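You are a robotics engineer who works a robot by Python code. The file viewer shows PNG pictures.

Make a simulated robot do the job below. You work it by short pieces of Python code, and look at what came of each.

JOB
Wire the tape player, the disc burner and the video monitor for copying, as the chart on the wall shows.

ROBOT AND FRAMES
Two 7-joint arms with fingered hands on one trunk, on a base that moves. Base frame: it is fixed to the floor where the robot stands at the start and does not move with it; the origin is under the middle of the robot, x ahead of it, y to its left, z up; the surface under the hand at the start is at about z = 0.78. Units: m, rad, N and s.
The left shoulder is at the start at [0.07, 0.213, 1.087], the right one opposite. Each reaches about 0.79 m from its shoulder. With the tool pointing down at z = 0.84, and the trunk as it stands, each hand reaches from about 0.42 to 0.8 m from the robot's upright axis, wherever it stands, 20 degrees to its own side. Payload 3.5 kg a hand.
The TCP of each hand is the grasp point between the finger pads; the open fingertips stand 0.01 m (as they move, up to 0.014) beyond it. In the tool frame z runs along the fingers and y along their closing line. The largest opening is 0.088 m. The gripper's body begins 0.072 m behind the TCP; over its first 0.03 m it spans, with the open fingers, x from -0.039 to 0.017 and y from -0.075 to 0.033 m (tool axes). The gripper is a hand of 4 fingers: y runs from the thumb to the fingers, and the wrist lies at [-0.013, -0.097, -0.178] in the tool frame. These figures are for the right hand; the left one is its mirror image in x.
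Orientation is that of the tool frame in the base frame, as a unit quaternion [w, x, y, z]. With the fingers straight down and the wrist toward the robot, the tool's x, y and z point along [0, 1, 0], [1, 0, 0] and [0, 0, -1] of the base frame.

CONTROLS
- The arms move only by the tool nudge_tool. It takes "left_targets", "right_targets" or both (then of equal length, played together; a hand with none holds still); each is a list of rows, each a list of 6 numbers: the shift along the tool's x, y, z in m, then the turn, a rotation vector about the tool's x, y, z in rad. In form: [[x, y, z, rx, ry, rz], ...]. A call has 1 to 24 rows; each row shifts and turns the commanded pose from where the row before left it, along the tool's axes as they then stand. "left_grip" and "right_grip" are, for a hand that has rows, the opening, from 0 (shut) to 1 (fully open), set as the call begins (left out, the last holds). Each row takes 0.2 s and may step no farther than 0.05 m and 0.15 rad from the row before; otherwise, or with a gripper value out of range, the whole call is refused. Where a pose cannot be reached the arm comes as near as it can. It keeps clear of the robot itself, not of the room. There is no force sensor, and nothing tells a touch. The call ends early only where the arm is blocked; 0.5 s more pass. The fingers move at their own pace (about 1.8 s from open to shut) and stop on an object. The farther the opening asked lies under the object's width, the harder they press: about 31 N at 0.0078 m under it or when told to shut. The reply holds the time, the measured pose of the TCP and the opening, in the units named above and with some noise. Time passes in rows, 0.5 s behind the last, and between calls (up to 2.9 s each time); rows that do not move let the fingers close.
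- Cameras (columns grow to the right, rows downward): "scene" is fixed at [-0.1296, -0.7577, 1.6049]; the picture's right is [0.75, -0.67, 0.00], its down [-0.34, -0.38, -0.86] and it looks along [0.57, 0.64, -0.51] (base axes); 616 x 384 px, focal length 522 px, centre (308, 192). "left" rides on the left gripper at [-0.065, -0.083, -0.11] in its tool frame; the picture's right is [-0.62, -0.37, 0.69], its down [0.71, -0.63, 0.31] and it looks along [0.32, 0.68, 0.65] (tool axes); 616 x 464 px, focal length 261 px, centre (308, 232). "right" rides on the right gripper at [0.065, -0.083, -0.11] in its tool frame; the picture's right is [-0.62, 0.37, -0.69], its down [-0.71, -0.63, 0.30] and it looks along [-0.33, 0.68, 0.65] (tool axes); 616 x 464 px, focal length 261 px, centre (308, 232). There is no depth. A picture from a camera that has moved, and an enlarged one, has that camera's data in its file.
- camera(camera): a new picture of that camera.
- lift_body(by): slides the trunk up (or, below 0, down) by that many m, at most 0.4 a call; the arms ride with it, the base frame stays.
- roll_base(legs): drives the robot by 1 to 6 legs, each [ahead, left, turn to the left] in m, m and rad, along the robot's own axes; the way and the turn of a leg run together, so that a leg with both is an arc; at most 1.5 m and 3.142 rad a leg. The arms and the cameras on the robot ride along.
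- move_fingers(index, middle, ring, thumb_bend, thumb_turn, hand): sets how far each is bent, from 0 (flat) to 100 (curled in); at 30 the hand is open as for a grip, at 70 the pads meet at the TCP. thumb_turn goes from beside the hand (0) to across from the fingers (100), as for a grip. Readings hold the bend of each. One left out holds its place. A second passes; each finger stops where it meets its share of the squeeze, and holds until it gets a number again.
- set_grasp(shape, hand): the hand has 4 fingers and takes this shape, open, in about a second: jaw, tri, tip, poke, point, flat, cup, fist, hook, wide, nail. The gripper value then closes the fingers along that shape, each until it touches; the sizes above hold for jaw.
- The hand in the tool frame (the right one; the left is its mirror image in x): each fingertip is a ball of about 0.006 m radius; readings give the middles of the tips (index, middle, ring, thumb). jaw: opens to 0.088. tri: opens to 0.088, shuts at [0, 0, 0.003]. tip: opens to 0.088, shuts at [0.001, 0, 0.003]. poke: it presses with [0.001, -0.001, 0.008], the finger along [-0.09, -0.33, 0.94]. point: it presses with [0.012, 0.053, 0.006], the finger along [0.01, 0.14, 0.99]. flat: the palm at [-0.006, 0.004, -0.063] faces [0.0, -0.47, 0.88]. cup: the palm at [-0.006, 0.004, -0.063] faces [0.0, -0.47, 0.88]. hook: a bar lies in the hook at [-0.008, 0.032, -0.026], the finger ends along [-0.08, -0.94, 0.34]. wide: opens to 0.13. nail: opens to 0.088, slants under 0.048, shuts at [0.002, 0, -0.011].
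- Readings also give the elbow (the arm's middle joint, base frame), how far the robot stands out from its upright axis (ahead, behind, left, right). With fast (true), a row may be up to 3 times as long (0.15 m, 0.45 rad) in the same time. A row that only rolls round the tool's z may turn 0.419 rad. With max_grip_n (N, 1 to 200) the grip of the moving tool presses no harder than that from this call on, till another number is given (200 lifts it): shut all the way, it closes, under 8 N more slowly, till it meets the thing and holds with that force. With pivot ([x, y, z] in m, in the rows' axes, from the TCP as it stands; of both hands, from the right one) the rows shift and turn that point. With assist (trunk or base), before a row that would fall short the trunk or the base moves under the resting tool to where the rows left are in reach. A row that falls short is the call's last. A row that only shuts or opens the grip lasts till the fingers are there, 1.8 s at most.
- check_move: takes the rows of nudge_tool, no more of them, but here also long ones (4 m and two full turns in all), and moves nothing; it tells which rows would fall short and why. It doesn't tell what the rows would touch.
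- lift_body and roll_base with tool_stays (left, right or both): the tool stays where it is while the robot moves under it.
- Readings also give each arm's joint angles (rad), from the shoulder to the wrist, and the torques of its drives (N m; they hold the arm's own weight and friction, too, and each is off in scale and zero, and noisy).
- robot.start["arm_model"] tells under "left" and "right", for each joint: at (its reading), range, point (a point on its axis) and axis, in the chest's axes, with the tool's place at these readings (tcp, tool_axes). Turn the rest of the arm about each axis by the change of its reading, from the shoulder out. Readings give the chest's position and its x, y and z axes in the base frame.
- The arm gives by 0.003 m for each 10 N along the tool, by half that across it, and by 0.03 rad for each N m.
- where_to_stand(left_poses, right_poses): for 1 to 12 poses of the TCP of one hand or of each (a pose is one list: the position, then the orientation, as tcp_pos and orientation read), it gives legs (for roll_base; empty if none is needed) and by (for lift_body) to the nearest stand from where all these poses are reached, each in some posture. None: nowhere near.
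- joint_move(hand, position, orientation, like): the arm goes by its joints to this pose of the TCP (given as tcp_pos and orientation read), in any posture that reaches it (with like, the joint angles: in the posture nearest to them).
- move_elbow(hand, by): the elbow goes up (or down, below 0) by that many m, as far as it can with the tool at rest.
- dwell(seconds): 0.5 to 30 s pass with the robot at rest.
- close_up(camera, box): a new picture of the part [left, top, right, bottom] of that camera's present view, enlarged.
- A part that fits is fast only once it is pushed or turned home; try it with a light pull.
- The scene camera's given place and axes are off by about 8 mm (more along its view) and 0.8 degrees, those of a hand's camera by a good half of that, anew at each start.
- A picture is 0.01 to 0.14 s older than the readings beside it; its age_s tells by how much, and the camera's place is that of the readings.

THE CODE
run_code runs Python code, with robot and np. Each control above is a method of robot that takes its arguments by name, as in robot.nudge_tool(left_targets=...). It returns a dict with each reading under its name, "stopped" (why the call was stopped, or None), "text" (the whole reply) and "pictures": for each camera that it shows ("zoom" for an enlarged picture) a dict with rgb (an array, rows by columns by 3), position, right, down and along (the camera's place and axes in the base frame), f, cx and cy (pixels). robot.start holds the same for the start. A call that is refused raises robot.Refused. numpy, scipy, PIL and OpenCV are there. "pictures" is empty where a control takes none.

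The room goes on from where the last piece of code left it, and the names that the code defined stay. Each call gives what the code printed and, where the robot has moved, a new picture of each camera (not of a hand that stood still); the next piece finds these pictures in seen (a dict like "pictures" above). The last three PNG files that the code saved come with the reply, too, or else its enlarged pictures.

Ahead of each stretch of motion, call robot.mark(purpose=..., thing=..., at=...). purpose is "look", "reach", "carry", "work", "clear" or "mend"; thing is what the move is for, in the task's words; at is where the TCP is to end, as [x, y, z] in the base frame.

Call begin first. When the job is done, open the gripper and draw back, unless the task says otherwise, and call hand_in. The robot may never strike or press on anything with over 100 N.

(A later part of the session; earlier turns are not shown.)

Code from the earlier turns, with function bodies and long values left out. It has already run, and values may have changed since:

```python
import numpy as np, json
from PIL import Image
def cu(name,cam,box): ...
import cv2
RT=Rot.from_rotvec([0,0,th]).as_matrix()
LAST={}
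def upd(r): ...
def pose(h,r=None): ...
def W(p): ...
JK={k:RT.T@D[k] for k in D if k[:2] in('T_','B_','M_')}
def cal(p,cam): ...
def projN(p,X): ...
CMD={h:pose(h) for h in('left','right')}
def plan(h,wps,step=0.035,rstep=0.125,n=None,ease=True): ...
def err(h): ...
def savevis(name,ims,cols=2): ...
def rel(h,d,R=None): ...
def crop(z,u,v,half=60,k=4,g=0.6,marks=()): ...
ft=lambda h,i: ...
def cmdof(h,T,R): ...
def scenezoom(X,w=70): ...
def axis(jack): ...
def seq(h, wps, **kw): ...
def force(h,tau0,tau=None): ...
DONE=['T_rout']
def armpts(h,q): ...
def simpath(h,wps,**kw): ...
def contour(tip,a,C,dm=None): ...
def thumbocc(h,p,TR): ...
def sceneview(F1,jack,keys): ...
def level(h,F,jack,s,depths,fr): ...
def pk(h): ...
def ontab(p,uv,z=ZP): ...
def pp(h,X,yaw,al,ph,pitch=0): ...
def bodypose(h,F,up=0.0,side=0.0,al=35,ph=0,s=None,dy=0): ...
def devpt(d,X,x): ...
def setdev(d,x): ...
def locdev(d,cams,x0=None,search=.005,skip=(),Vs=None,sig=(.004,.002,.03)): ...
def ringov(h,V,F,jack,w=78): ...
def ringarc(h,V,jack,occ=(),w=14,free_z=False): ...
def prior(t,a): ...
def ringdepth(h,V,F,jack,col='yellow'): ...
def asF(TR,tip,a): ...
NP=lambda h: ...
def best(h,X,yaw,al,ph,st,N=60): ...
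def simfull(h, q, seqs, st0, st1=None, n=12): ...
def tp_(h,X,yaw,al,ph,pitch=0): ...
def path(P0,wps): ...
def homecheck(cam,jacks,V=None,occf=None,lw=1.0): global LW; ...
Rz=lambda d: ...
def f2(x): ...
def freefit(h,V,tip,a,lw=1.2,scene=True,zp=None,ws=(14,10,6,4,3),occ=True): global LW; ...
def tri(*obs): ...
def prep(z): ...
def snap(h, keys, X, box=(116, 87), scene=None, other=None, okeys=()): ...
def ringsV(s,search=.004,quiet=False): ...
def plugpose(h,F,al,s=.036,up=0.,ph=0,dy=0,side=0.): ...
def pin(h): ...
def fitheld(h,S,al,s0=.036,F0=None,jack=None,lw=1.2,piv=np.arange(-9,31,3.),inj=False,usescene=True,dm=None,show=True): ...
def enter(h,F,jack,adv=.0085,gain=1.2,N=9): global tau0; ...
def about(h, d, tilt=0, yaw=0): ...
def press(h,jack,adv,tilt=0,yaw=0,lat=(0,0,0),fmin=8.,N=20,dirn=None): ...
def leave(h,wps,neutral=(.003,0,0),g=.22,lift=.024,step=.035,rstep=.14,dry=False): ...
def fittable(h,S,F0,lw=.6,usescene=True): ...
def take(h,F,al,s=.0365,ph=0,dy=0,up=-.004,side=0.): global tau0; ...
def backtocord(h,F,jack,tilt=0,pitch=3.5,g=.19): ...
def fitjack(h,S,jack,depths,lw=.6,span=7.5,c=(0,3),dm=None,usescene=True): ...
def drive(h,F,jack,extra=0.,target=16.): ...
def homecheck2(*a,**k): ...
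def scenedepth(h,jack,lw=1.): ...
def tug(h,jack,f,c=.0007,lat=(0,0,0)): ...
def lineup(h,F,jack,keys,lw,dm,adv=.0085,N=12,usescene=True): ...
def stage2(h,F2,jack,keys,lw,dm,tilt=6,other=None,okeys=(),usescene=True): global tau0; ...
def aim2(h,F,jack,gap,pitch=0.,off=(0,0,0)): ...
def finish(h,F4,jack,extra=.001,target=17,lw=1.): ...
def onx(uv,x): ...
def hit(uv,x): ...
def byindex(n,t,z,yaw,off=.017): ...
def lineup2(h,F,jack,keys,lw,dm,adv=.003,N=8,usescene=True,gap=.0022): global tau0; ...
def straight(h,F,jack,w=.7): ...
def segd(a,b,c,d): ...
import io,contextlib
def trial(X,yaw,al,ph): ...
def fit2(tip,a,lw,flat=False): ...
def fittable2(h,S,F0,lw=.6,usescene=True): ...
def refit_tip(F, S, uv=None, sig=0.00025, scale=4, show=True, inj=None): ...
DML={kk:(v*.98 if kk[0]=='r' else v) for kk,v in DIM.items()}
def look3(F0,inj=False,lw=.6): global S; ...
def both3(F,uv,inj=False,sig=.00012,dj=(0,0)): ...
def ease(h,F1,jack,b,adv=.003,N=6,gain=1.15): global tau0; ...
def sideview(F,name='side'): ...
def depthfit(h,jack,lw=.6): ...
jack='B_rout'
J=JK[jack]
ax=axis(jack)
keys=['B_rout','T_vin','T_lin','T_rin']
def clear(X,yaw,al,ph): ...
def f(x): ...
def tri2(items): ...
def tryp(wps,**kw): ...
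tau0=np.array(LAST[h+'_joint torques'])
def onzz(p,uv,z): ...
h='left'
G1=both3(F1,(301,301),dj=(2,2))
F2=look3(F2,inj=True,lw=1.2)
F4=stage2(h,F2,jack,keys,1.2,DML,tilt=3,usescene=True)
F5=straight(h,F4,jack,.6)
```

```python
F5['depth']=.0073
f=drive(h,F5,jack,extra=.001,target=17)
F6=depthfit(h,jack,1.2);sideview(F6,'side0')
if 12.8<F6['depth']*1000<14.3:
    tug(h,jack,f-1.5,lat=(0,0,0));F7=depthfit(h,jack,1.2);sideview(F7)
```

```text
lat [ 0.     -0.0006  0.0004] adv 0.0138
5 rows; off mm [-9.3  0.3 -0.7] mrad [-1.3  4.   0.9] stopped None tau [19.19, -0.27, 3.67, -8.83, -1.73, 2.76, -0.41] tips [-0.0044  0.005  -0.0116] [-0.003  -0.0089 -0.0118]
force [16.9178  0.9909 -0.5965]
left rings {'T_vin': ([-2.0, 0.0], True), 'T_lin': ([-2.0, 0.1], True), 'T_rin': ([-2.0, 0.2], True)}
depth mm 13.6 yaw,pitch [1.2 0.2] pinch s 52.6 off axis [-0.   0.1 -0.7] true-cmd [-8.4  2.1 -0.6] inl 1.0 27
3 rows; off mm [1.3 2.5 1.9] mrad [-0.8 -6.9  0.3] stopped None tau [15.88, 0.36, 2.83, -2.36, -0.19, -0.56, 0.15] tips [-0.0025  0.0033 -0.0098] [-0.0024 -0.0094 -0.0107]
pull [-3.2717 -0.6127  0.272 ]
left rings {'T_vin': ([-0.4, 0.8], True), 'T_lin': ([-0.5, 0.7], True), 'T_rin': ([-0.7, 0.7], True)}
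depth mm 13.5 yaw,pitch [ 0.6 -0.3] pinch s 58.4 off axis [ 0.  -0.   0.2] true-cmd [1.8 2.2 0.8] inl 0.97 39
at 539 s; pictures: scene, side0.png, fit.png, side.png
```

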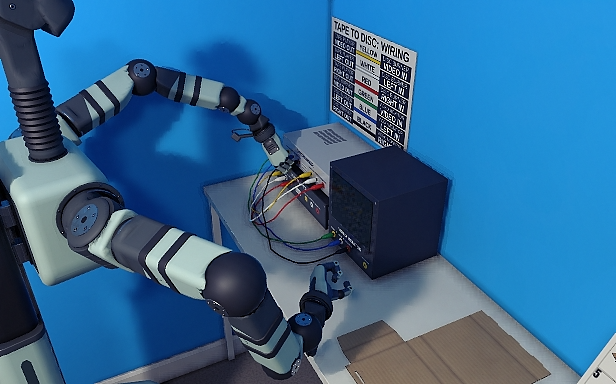

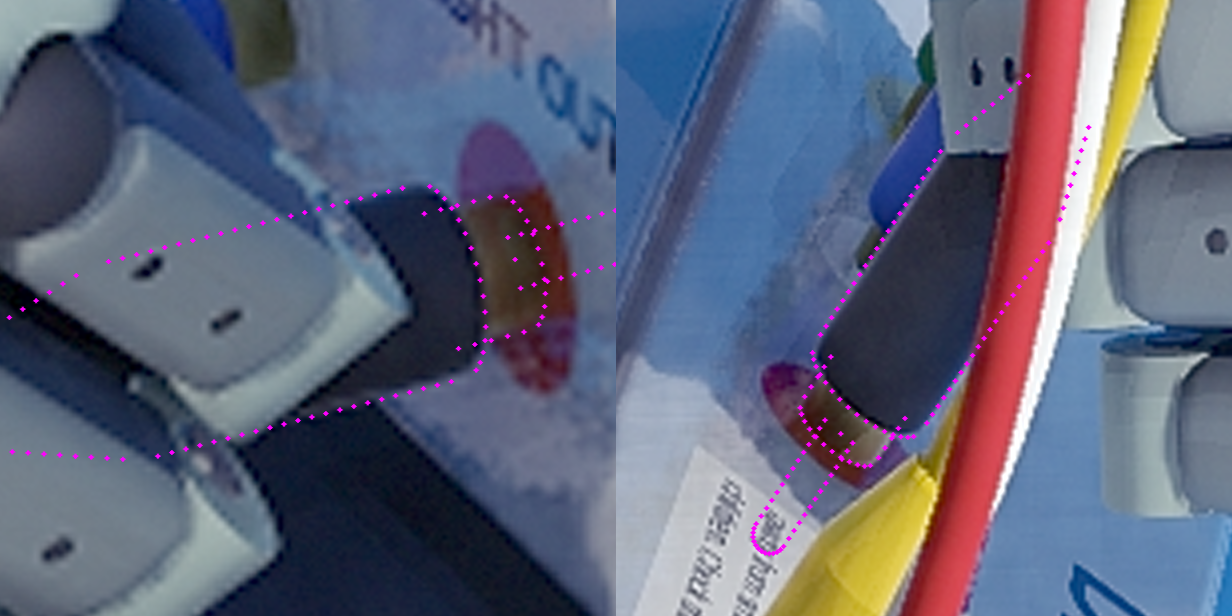

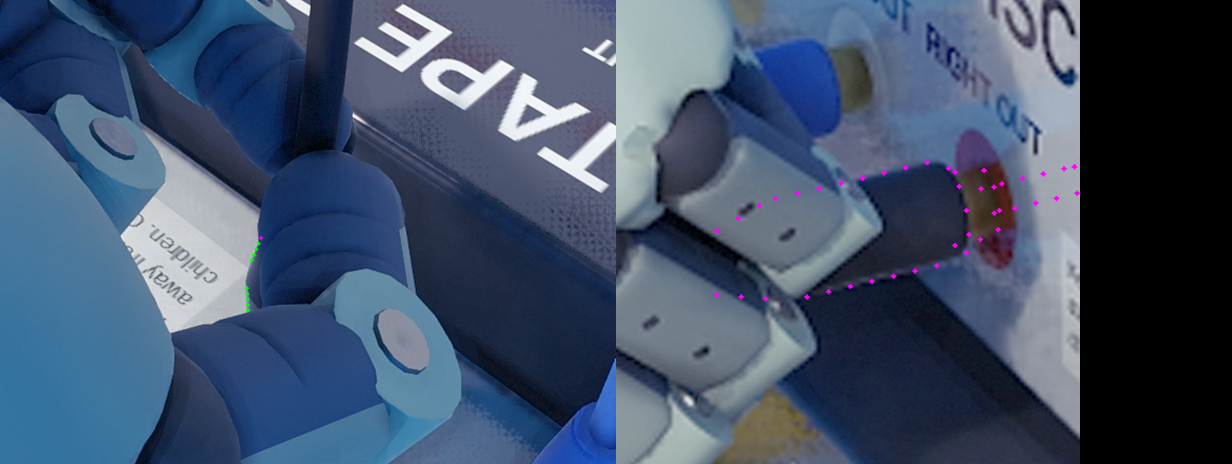

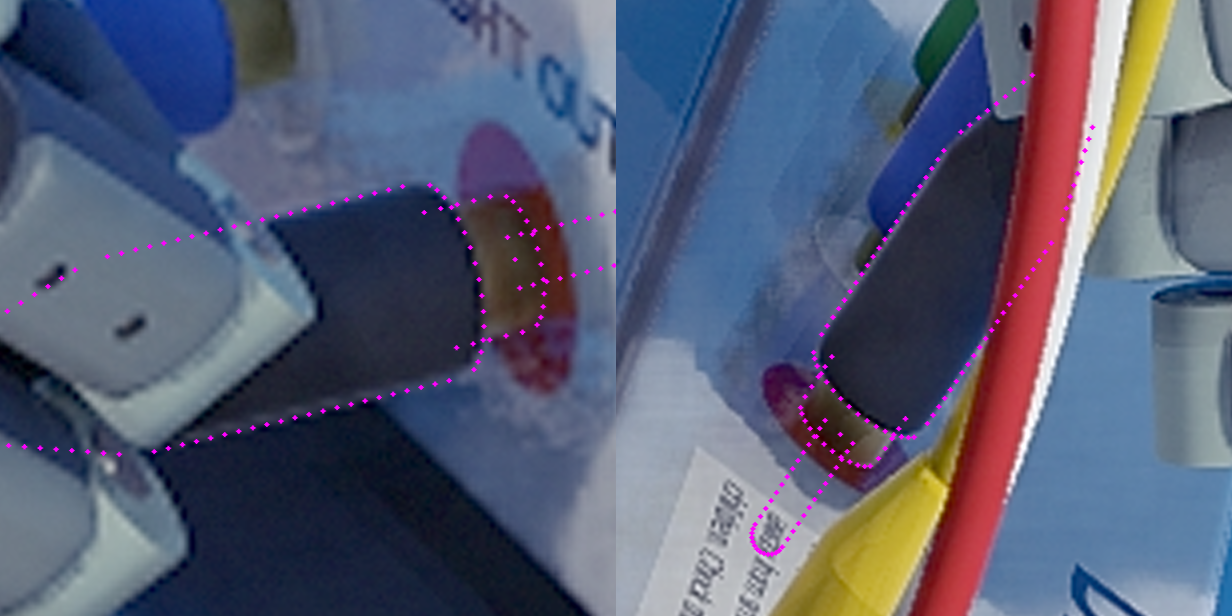

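```python
DONE.append('B_rout') if isinstance(DONE,list) else DONE.add('B_rout')
wps=[pp(h,[.535,.465,.955],10,40,18)]
robot.mark(purpose='clear',thing='black cable at the burner',at=W(wps[-1][0]))
r=leave(h,wps,neutral=(.002,0,0),g=.22,lift=.022)
allj=['T_vout','T_lout','T_rout','B_vin','B_lin','B_rin','B_vout','B_lout','B_rout','M_vin','M_lin','M_rin']
d,ims=homecheck2('scene',allj,rng=2.5)
ims=[cv2.resize(i,(400,400),interpolation=cv2.INTER_AREA) for i in ims]
for i,k in zip(ims,allj):cv2.putText(i,k,(8,24),0,.8,(255,255,0),2)
Image.fromarray(np.vstack([np.hstack(ims[i:i+3]) for i in range(0,6,3)])).save('d1.png');Image.fromarray(np.vstack([np.hstack(ims[i:i+3]) for i in range(6,12,3)])).save('d2.png')
zS=scenezoom(np.array([.58,.35,.84]),190);Image.fromarray(cv2.resize((255*(zS['rgb']/255.)**.7).astype('u1'),None,fx=2,fy=2,interpolation=cv2.INTER_CUBIC)).save('z1.png')
```

```text
6 rows [[  26.1   -9.6  -23.4]
 [  71.9   13.2 -130.9]] stopped in row 6 (left hand): the arm was blocked; the commanded pose is now the measured one [2.122, 0.332, 0.773, 1.442, 0.394, -0.295, -2.33]
scene depths {'T_vout': 13.1, 'T_lout': 13.4, 'T_rout': 13.2, 'B_vin': 13.4, 'B_lin': 15.8, 'B_rin': 13.4, 'B_vout': 13.2, 'B_lout': 13.2, 'B_rout': 14.4, 'M_vin': 13.8, 'M_lin': 13.5, 'M_rin': 14.2}
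at 540 s; pictures: scene, left, d1.png, d2.png, z1.png
```

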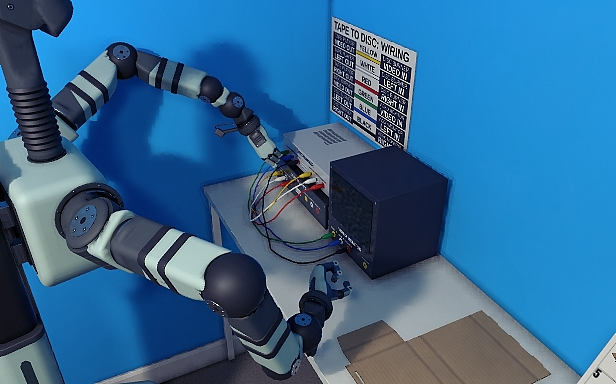

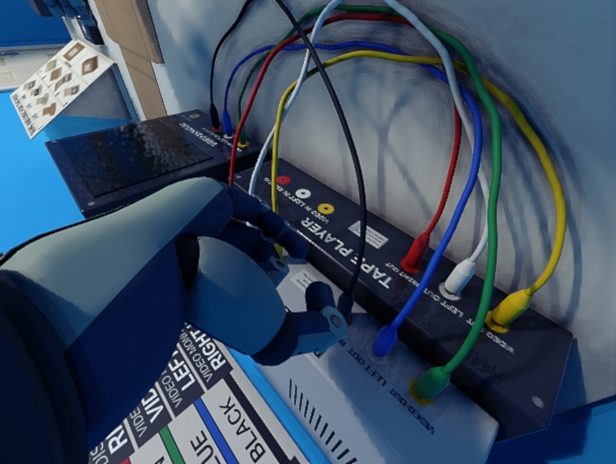

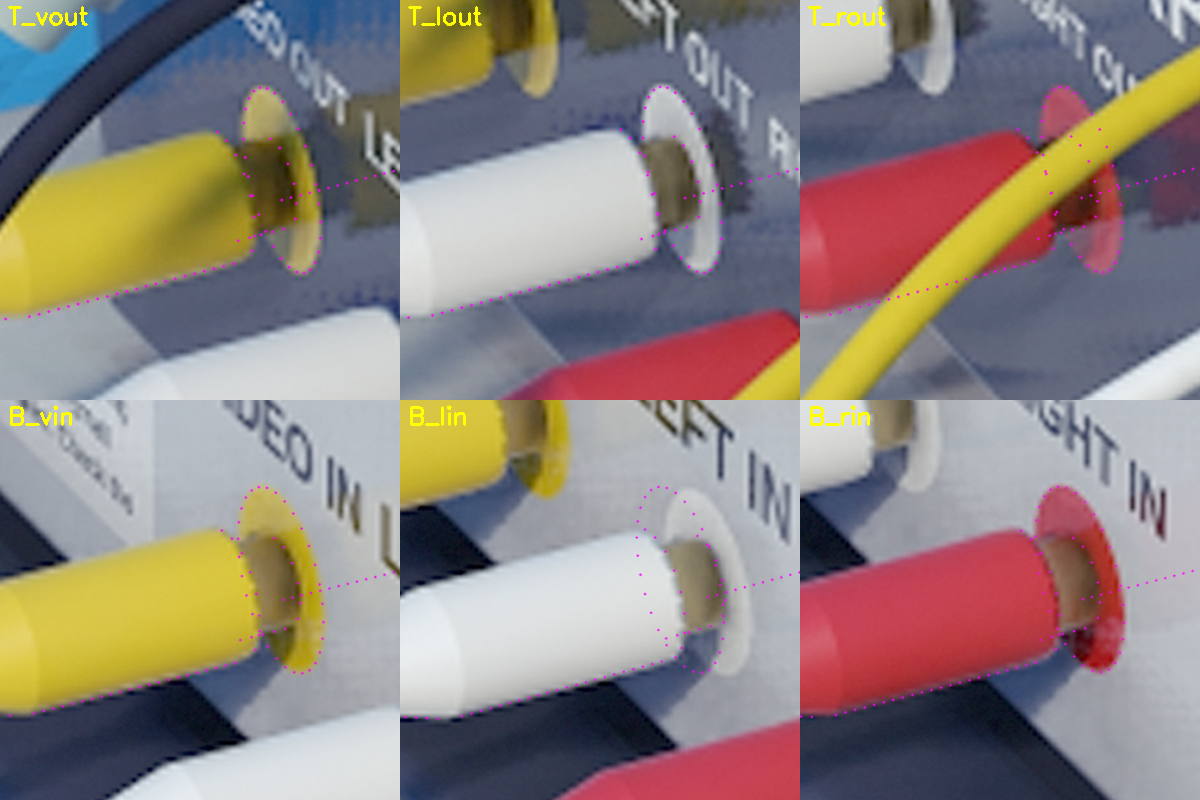

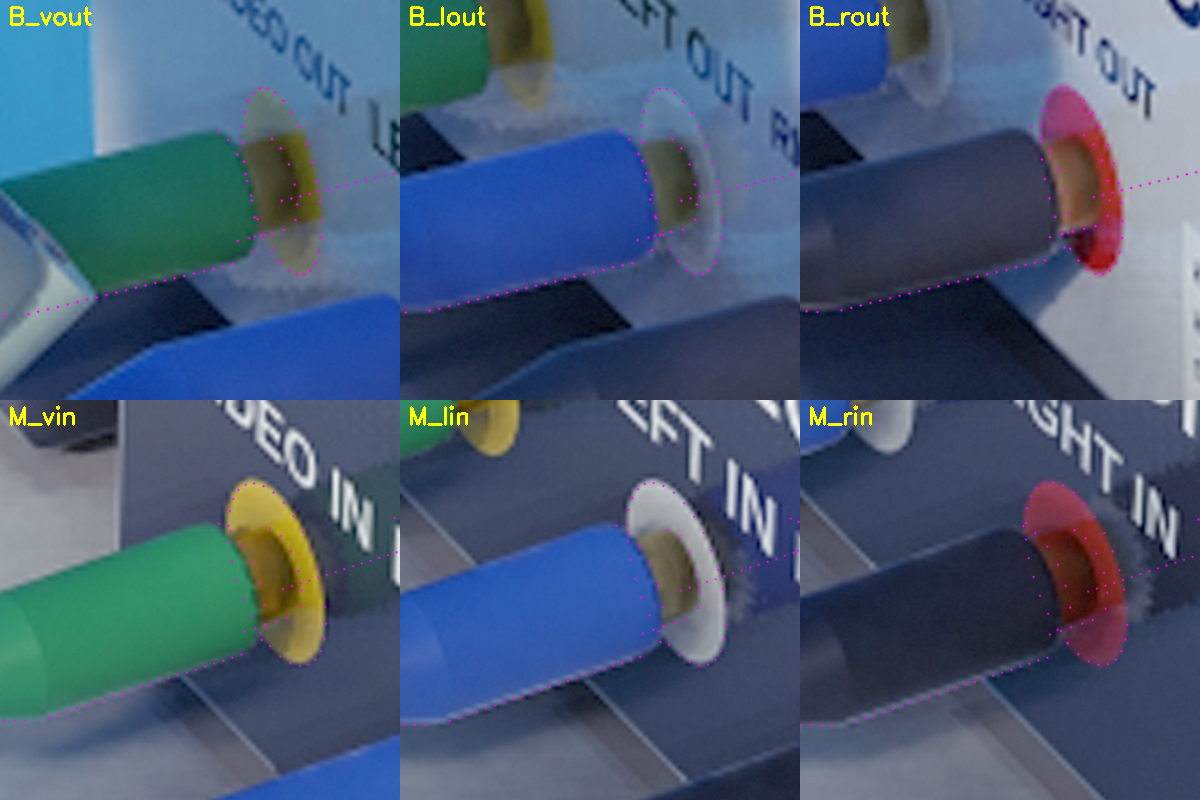

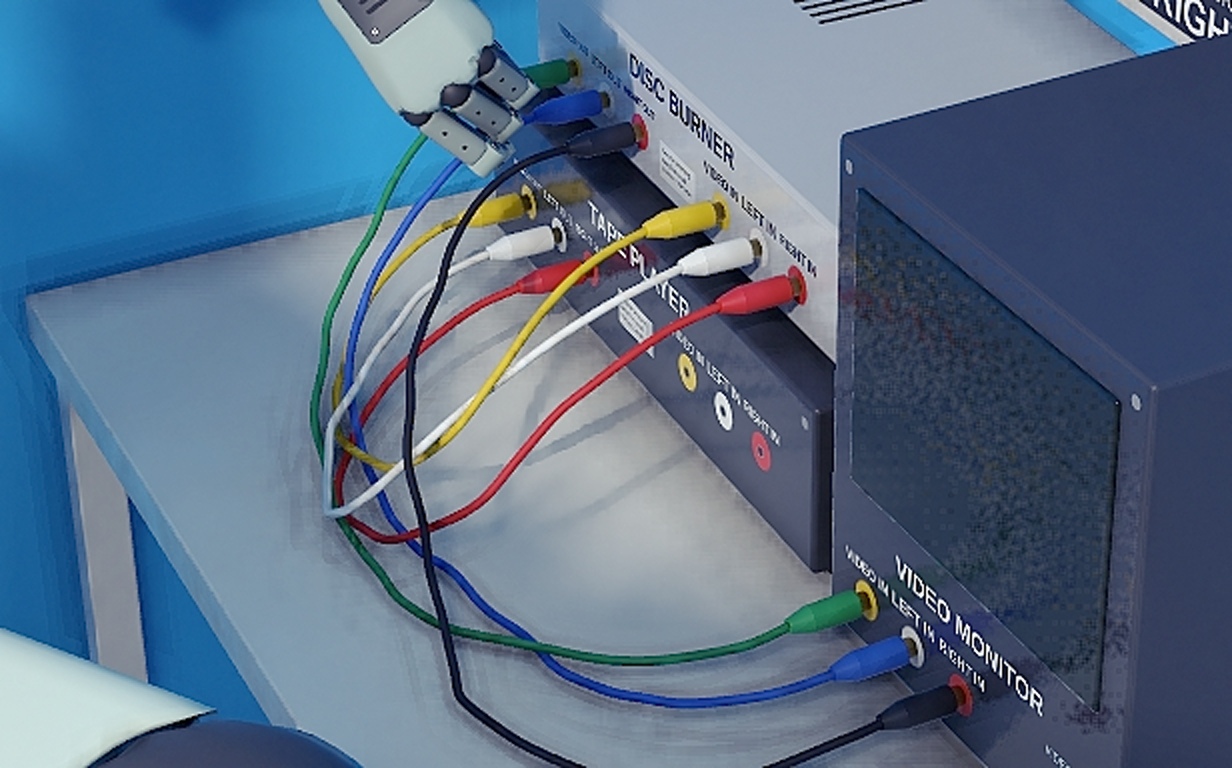

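```python
print(r['text'][:900])
q=np.array(LAST['left_joint angles']);print({k:np.round(v,3).tolist() for k,v in armpts('left',q).items()});print('elbow reading',RT.T@np.array(LAST['left_elbow']))
print('pose',pose('left')[0],'cmd',CMD['left'][0])
z=scenezoom(RT.T@np.array(LAST['left_elbow']),160);Image.fromarray(cv2.resize((255*(z['rgb']/255.)**.7).astype('u1'),None,fx=2,fy=2,interpolation=cv2.INTER_CUBIC)).save('z1.png')
```

```text
clock: 540.2
left_tcp_pos: [0.6684, 0.2955, 0.9231]
left_orientation: [-0.143, 0.911, -0.167, 0.349]
left_finger_gap: 0.0203
left_shape: nail
left_bend: [71.0, 93.0, 95.0, 50.0, 100.0]
left_fingertips: [[-0.0019, 0.0156, -0.011], [0.0067, -0.0029, -0.0399], [0.0216, -0.0056, -0.0468], [-0.0008, -0.0171, -0.0117]]
left_joint angles: [2.122, 0.332, 0.773, 1.442, 0.394, -0.295, -2.33]
left_joint torques: [14.78, 0.2, 3.3, -3.58, -0.46, -0.01, 0.05]
left_elbow: [0.3586, 0.5087, 1.2225]
right_tcp_pos: [0.4931, -0.171, 0.8834]
right_orientation: [0.631, 0.149, 0.76, 0.047]
right_finger_gap: 0.0182
right_shape: nail
right_bend: [71.0, 93.0, 95.0, 50.0, 100.0]
right_fingertips: [[0.0018, 0.0154, -0.0099], [-0.0071, -0.0022, -0.0402], [-0.0212, -0.0062, -0.047], [0.0015, -0.0161, -0.011]]
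right_joint angles: [2.213, 1.244, -0.279, 1.806, -1.232, -0.201, -2.843]
right_joint torques: [6.07, -6.81, 
{'elb': [0.217, 0.584, 1.221], 'j5': [0.409, 0.5, 1.143], 'wr': [0.462, 0.489, 1.095], 'j7': [0.49, 0.472, 1.051], 'cam': [0.444, 0.514, 0.996], 'tcp': [0.566, 0.458, 0.924]}
elbow reading [0.2147 0.5842 1.2225]
pose [0.5691 0.4584 0.9231] cmd [0.543  0.468  0.9465]
at 540 s; pictures: z1.png
```

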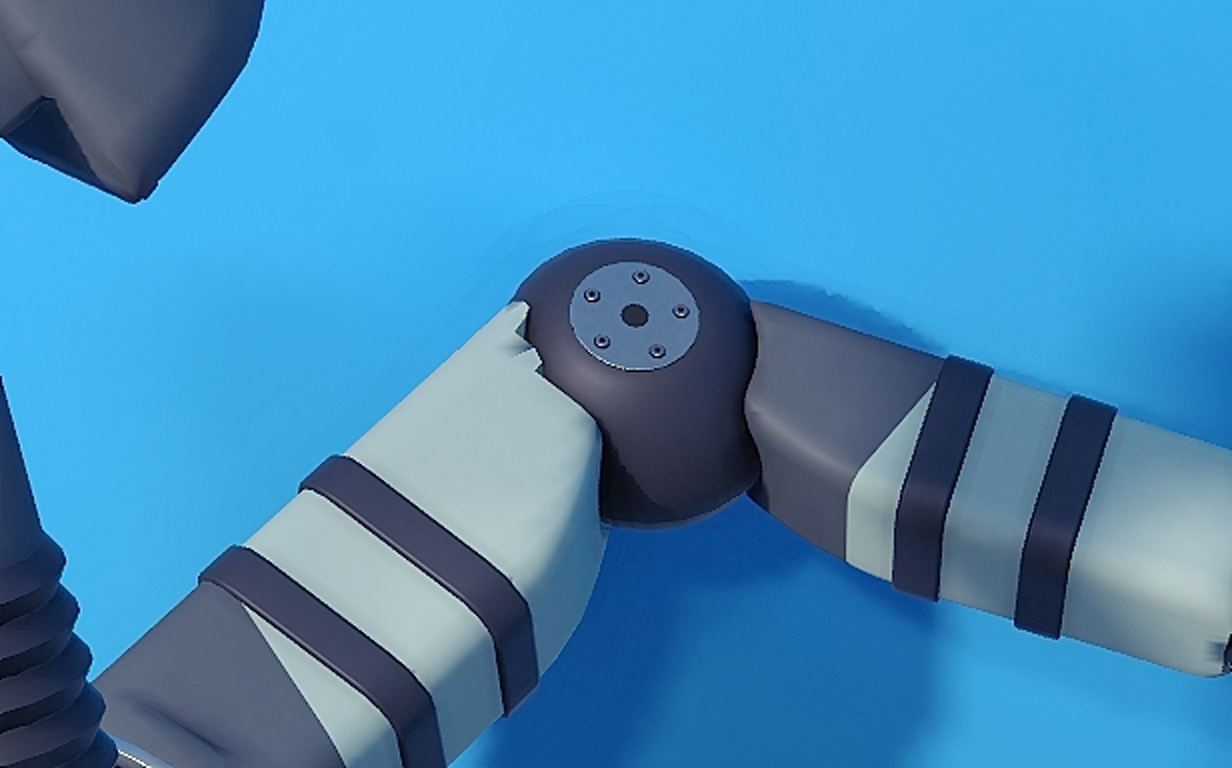

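```python
print(r['text'][-700:])
h='left';CMD[h]=cmdof(h,*pose(h))
for X,yaw,al,ph in(([.52,.39,.97],25,40,25),([.52,.38,.98],40,35,30),([.50,.36,.99],35,30,25),([.53,.37,1.0],20,30,35)):
    wps=[pp(h,X,yaw,al,ph)]
    with contextlib.redirect_stdout(io.StringIO()) as b:res=simpath(h,wps,step=.03,rstep=.12)
    print(X,yaw,al,ph,'elbow t',[round(float(a['elb'][1]),3) for a,e,q in res],np.round(res[-1][2],2),b.getvalue().split('\n')[1][:40])
```

```text
0154, -0.0099], [-0.0071, -0.0022, -0.0402], [-0.0212, -0.0062, -0.047], [0.0015, -0.0161, -0.011]]
right_joint angles: [2.213, 1.244, -0.279, 1.806, -1.232, -0.201, -2.843]
right_joint torques: [6.07, -6.81, 4.51, -0.19, -1.22, -0.1, 0.15]
right_elbow: [0.1605, -0.2628, 1.1205]
left joints allow a turn about the tool's z of: [1.222, -3.142]
trunk travel left (down, up): [-0.652, 0.188]
robot x, y, heading: [0.0223, 0.2401, -0.042]
stands out: [0.648, 0.265, 0.363, 0.561]
chest position: [0.0267, 0.2338, 1.0884]
chest axes: [[0.999, -0.0441, -0.0022], [0.0441, 0.999, 0.0027], [0.0021, -0.0028, 1.0]]
stopped in row 6 (left hand): the arm was blocked; the commanded pose is now the measured one
[0.52, 0.39, 0.97] 25 40 25 elbow t [0.577, 0.563, 0.547, 0.527, 0.518] [ 2.26  0.12  0.91  1.58  0.75 -0.1  -1.77] every row is in reach
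[0.52, 0.38, 0.98] 40 35 30 elbow t [0.574, 0.558, 0.538, 0.516, 0.491, 0.466, 0.455] [ 2.24 -0.1   0.91  1.3   0.99 -0.32 -1.58] every row is in reach
[0.5, 0.36, 0.99] 35 30 25 elbow t [0.576, 0.562, 0.547, 0.529, 0.509, 0.488, 0.48] [ 2.28 -0.    0.98  1.43  0.93 -0.32 -1.52] every row is in reach
[0.53, 0.37, 1.0] 20 30 35 elbow t [0.567, 0.536, 0.501, 0.462, 0.445] [ 2.27 -0.14  0.84  1.18  0.88 -0.54 -1.9 ] every row is in reach
at 540 s; pictures: scene
```

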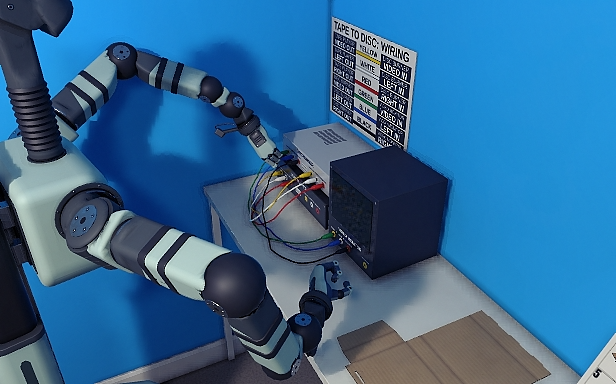

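```python
w=pp(h,[.50,.36,1.0],35,30,25)
rows,out=plan(h,[w],step=.024,rstep=.10);rowsR,outR=plan('right',[rel('right',[-.015,-.005,.03])],n=len(rows))
c=robot.check_move(left_targets=rows,right_targets=rowsR)['text'];print(c.split('\n')[0])
if 'every row is in reach' in c:
    robot.mark(purpose='clear',thing='hands clear of the cables and equipment',at=W(w[0]))
    r=upd(robot.nudge_tool(left_targets=rows,right_targets=rowsR,left_grip=1.0,right_grip=1.0));CMD['left']=out[-1];CMD['right']=outR[-1]
    print(r['stopped'],np.round(err('left')[0],1),RT.T@np.array(LAST['left_elbow']),LAST['left_finger_gap'],LAST['right_finger_gap'])
d,ims=homecheck2('scene',allj,rng=2.5)
zS=scenezoom(np.array([.58,.33,.84]),210);Image.fromarray(cv2.resize((255*(zS['rgb']/255.)**.7).astype('u1'),None,fx=2,fy=2,interpolation=cv2.INTER_CUBIC)).save('z1.png')
z=cu('ch','scene',[322,10,426,160]);Image.fromarray(cv2.resize(z['rgb'],None,fx=2,fy=2,interpolation=cv2.INTER_CUBIC)).save('chart.png')
```

```text
every row is in reach
None [0.7 2.2 1.6] [0.2122 0.4815 1.278 ] 0.0823 0.088
scene depths {'T_vout': 13.1, 'T_lout': 13.4, 'T_rout': 13.2, 'B_vin': 13.4, 'B_lin': 15.8, 'B_rin': 13.4, 'B_vout': 13.3, 'B_lout': 15.4, 'B_rout': 13.4, 'M_vin': 13.4, 'M_lin': 13.4, 'M_rin': 13.6}
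at 542 s; pictures: scene, right, left, z1.png, chart.png
```

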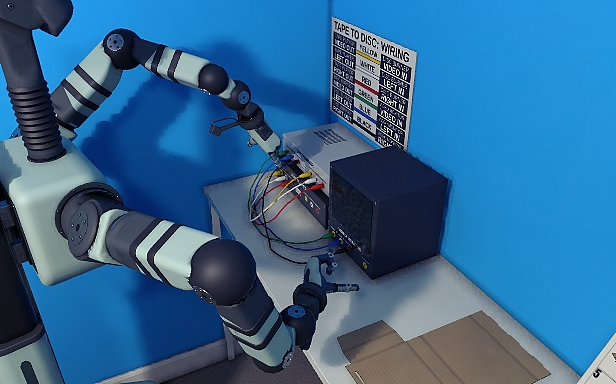

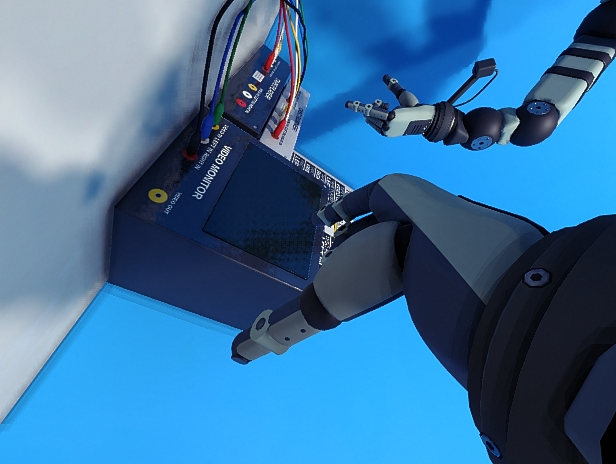

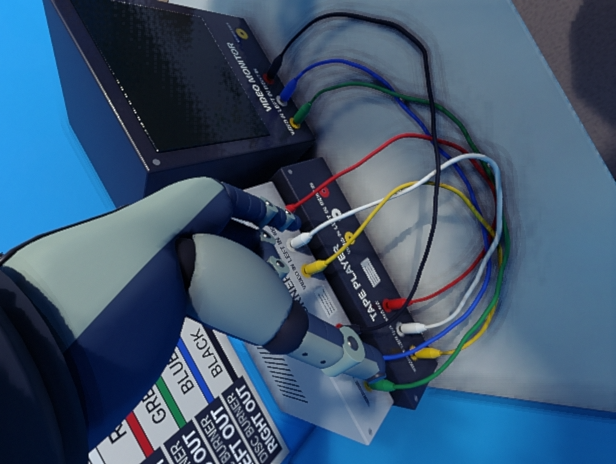

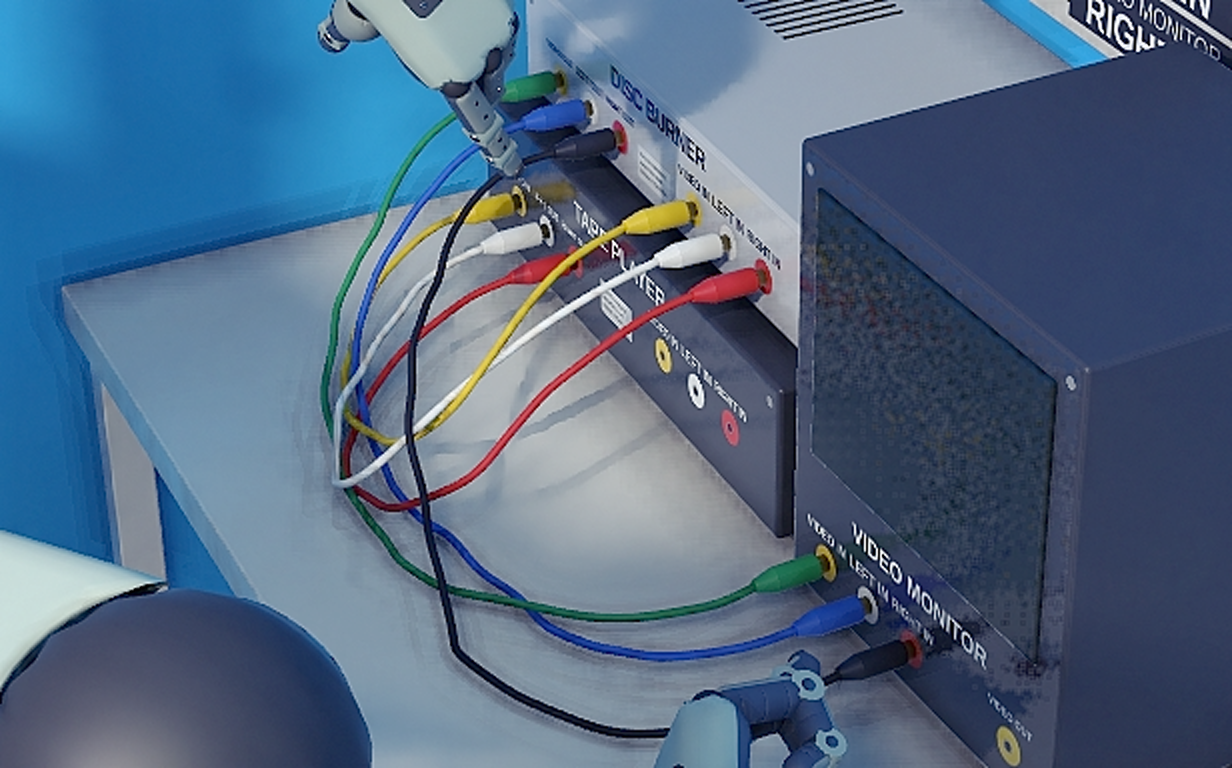

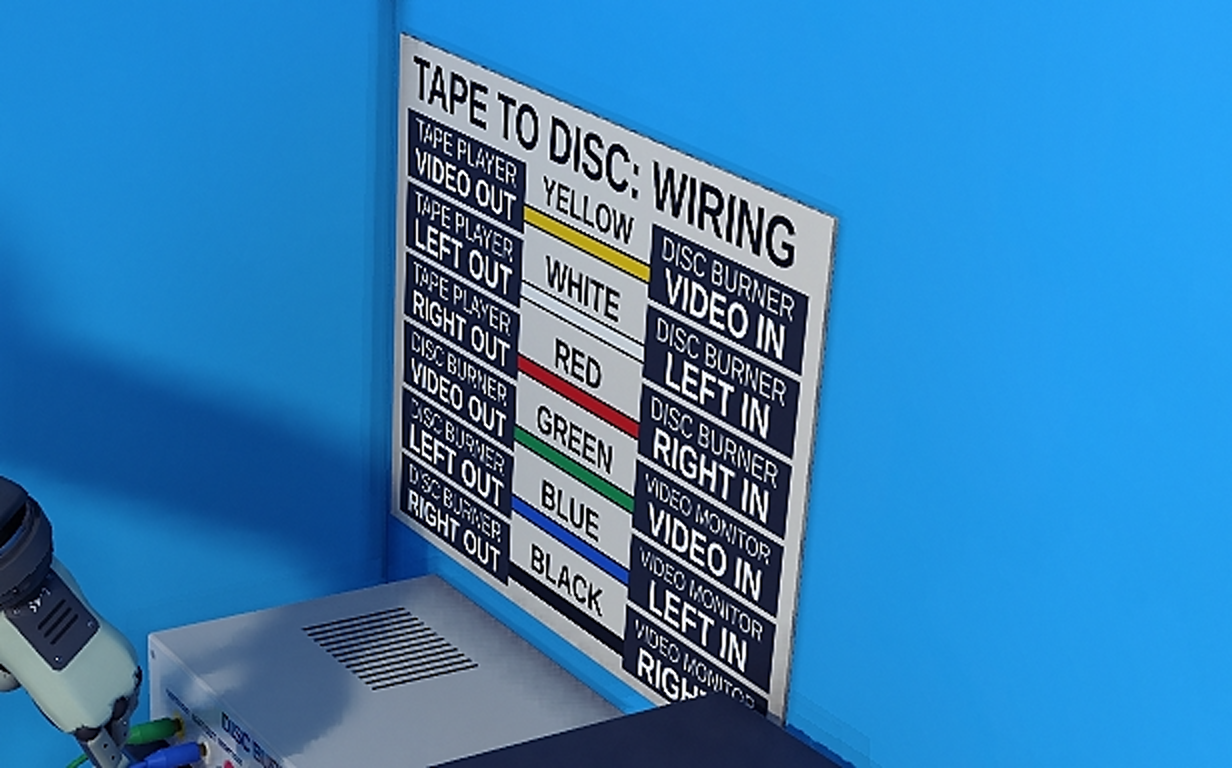

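```python
ims=[]
for k in('B_lin','B_lout'):
    z=scenezoom(JK[k]-[.012,0,0],50);p=cal(z,'scene');u,v=projN(p,JK[k]-[.01,0,0]);a=axis(k);mk=[]
    for kk in [j for j in allj if j[0]=='B']:mk+=[(*q,.02) for q in projN(p,contour(JK[kk]+.0134*a,a,p['position'])[0])]
    ims.append(crop(z,u,v,102,3,g=.9,marks=mk))
savevis('d1',ims)
for hh in('left','right'):
    T,R=pose(hh);print(hh,np.round([T+R@ft(hh,i) for i in range(4)],3).tolist())
```

```text
left [[0.531, 0.333, 0.97], [0.501, 0.351, 1.028], [0.511, 0.353, 1.041], [0.479, 0.408, 1.012]]
right [[0.504, 0.005, 0.925], [0.468, -0.052, 0.928], [0.465, -0.06, 0.942], [0.511, -0.092, 0.901]]
at 542 s; pictures: d1.png
```

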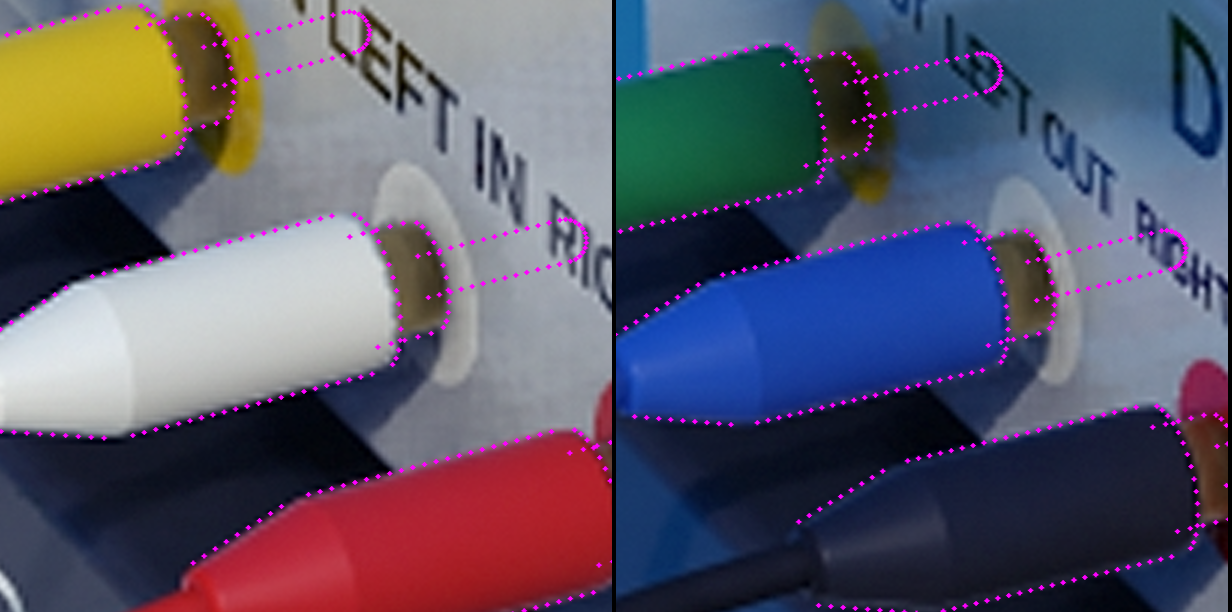

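Request:
hand_in()

```text
Handed in.
```

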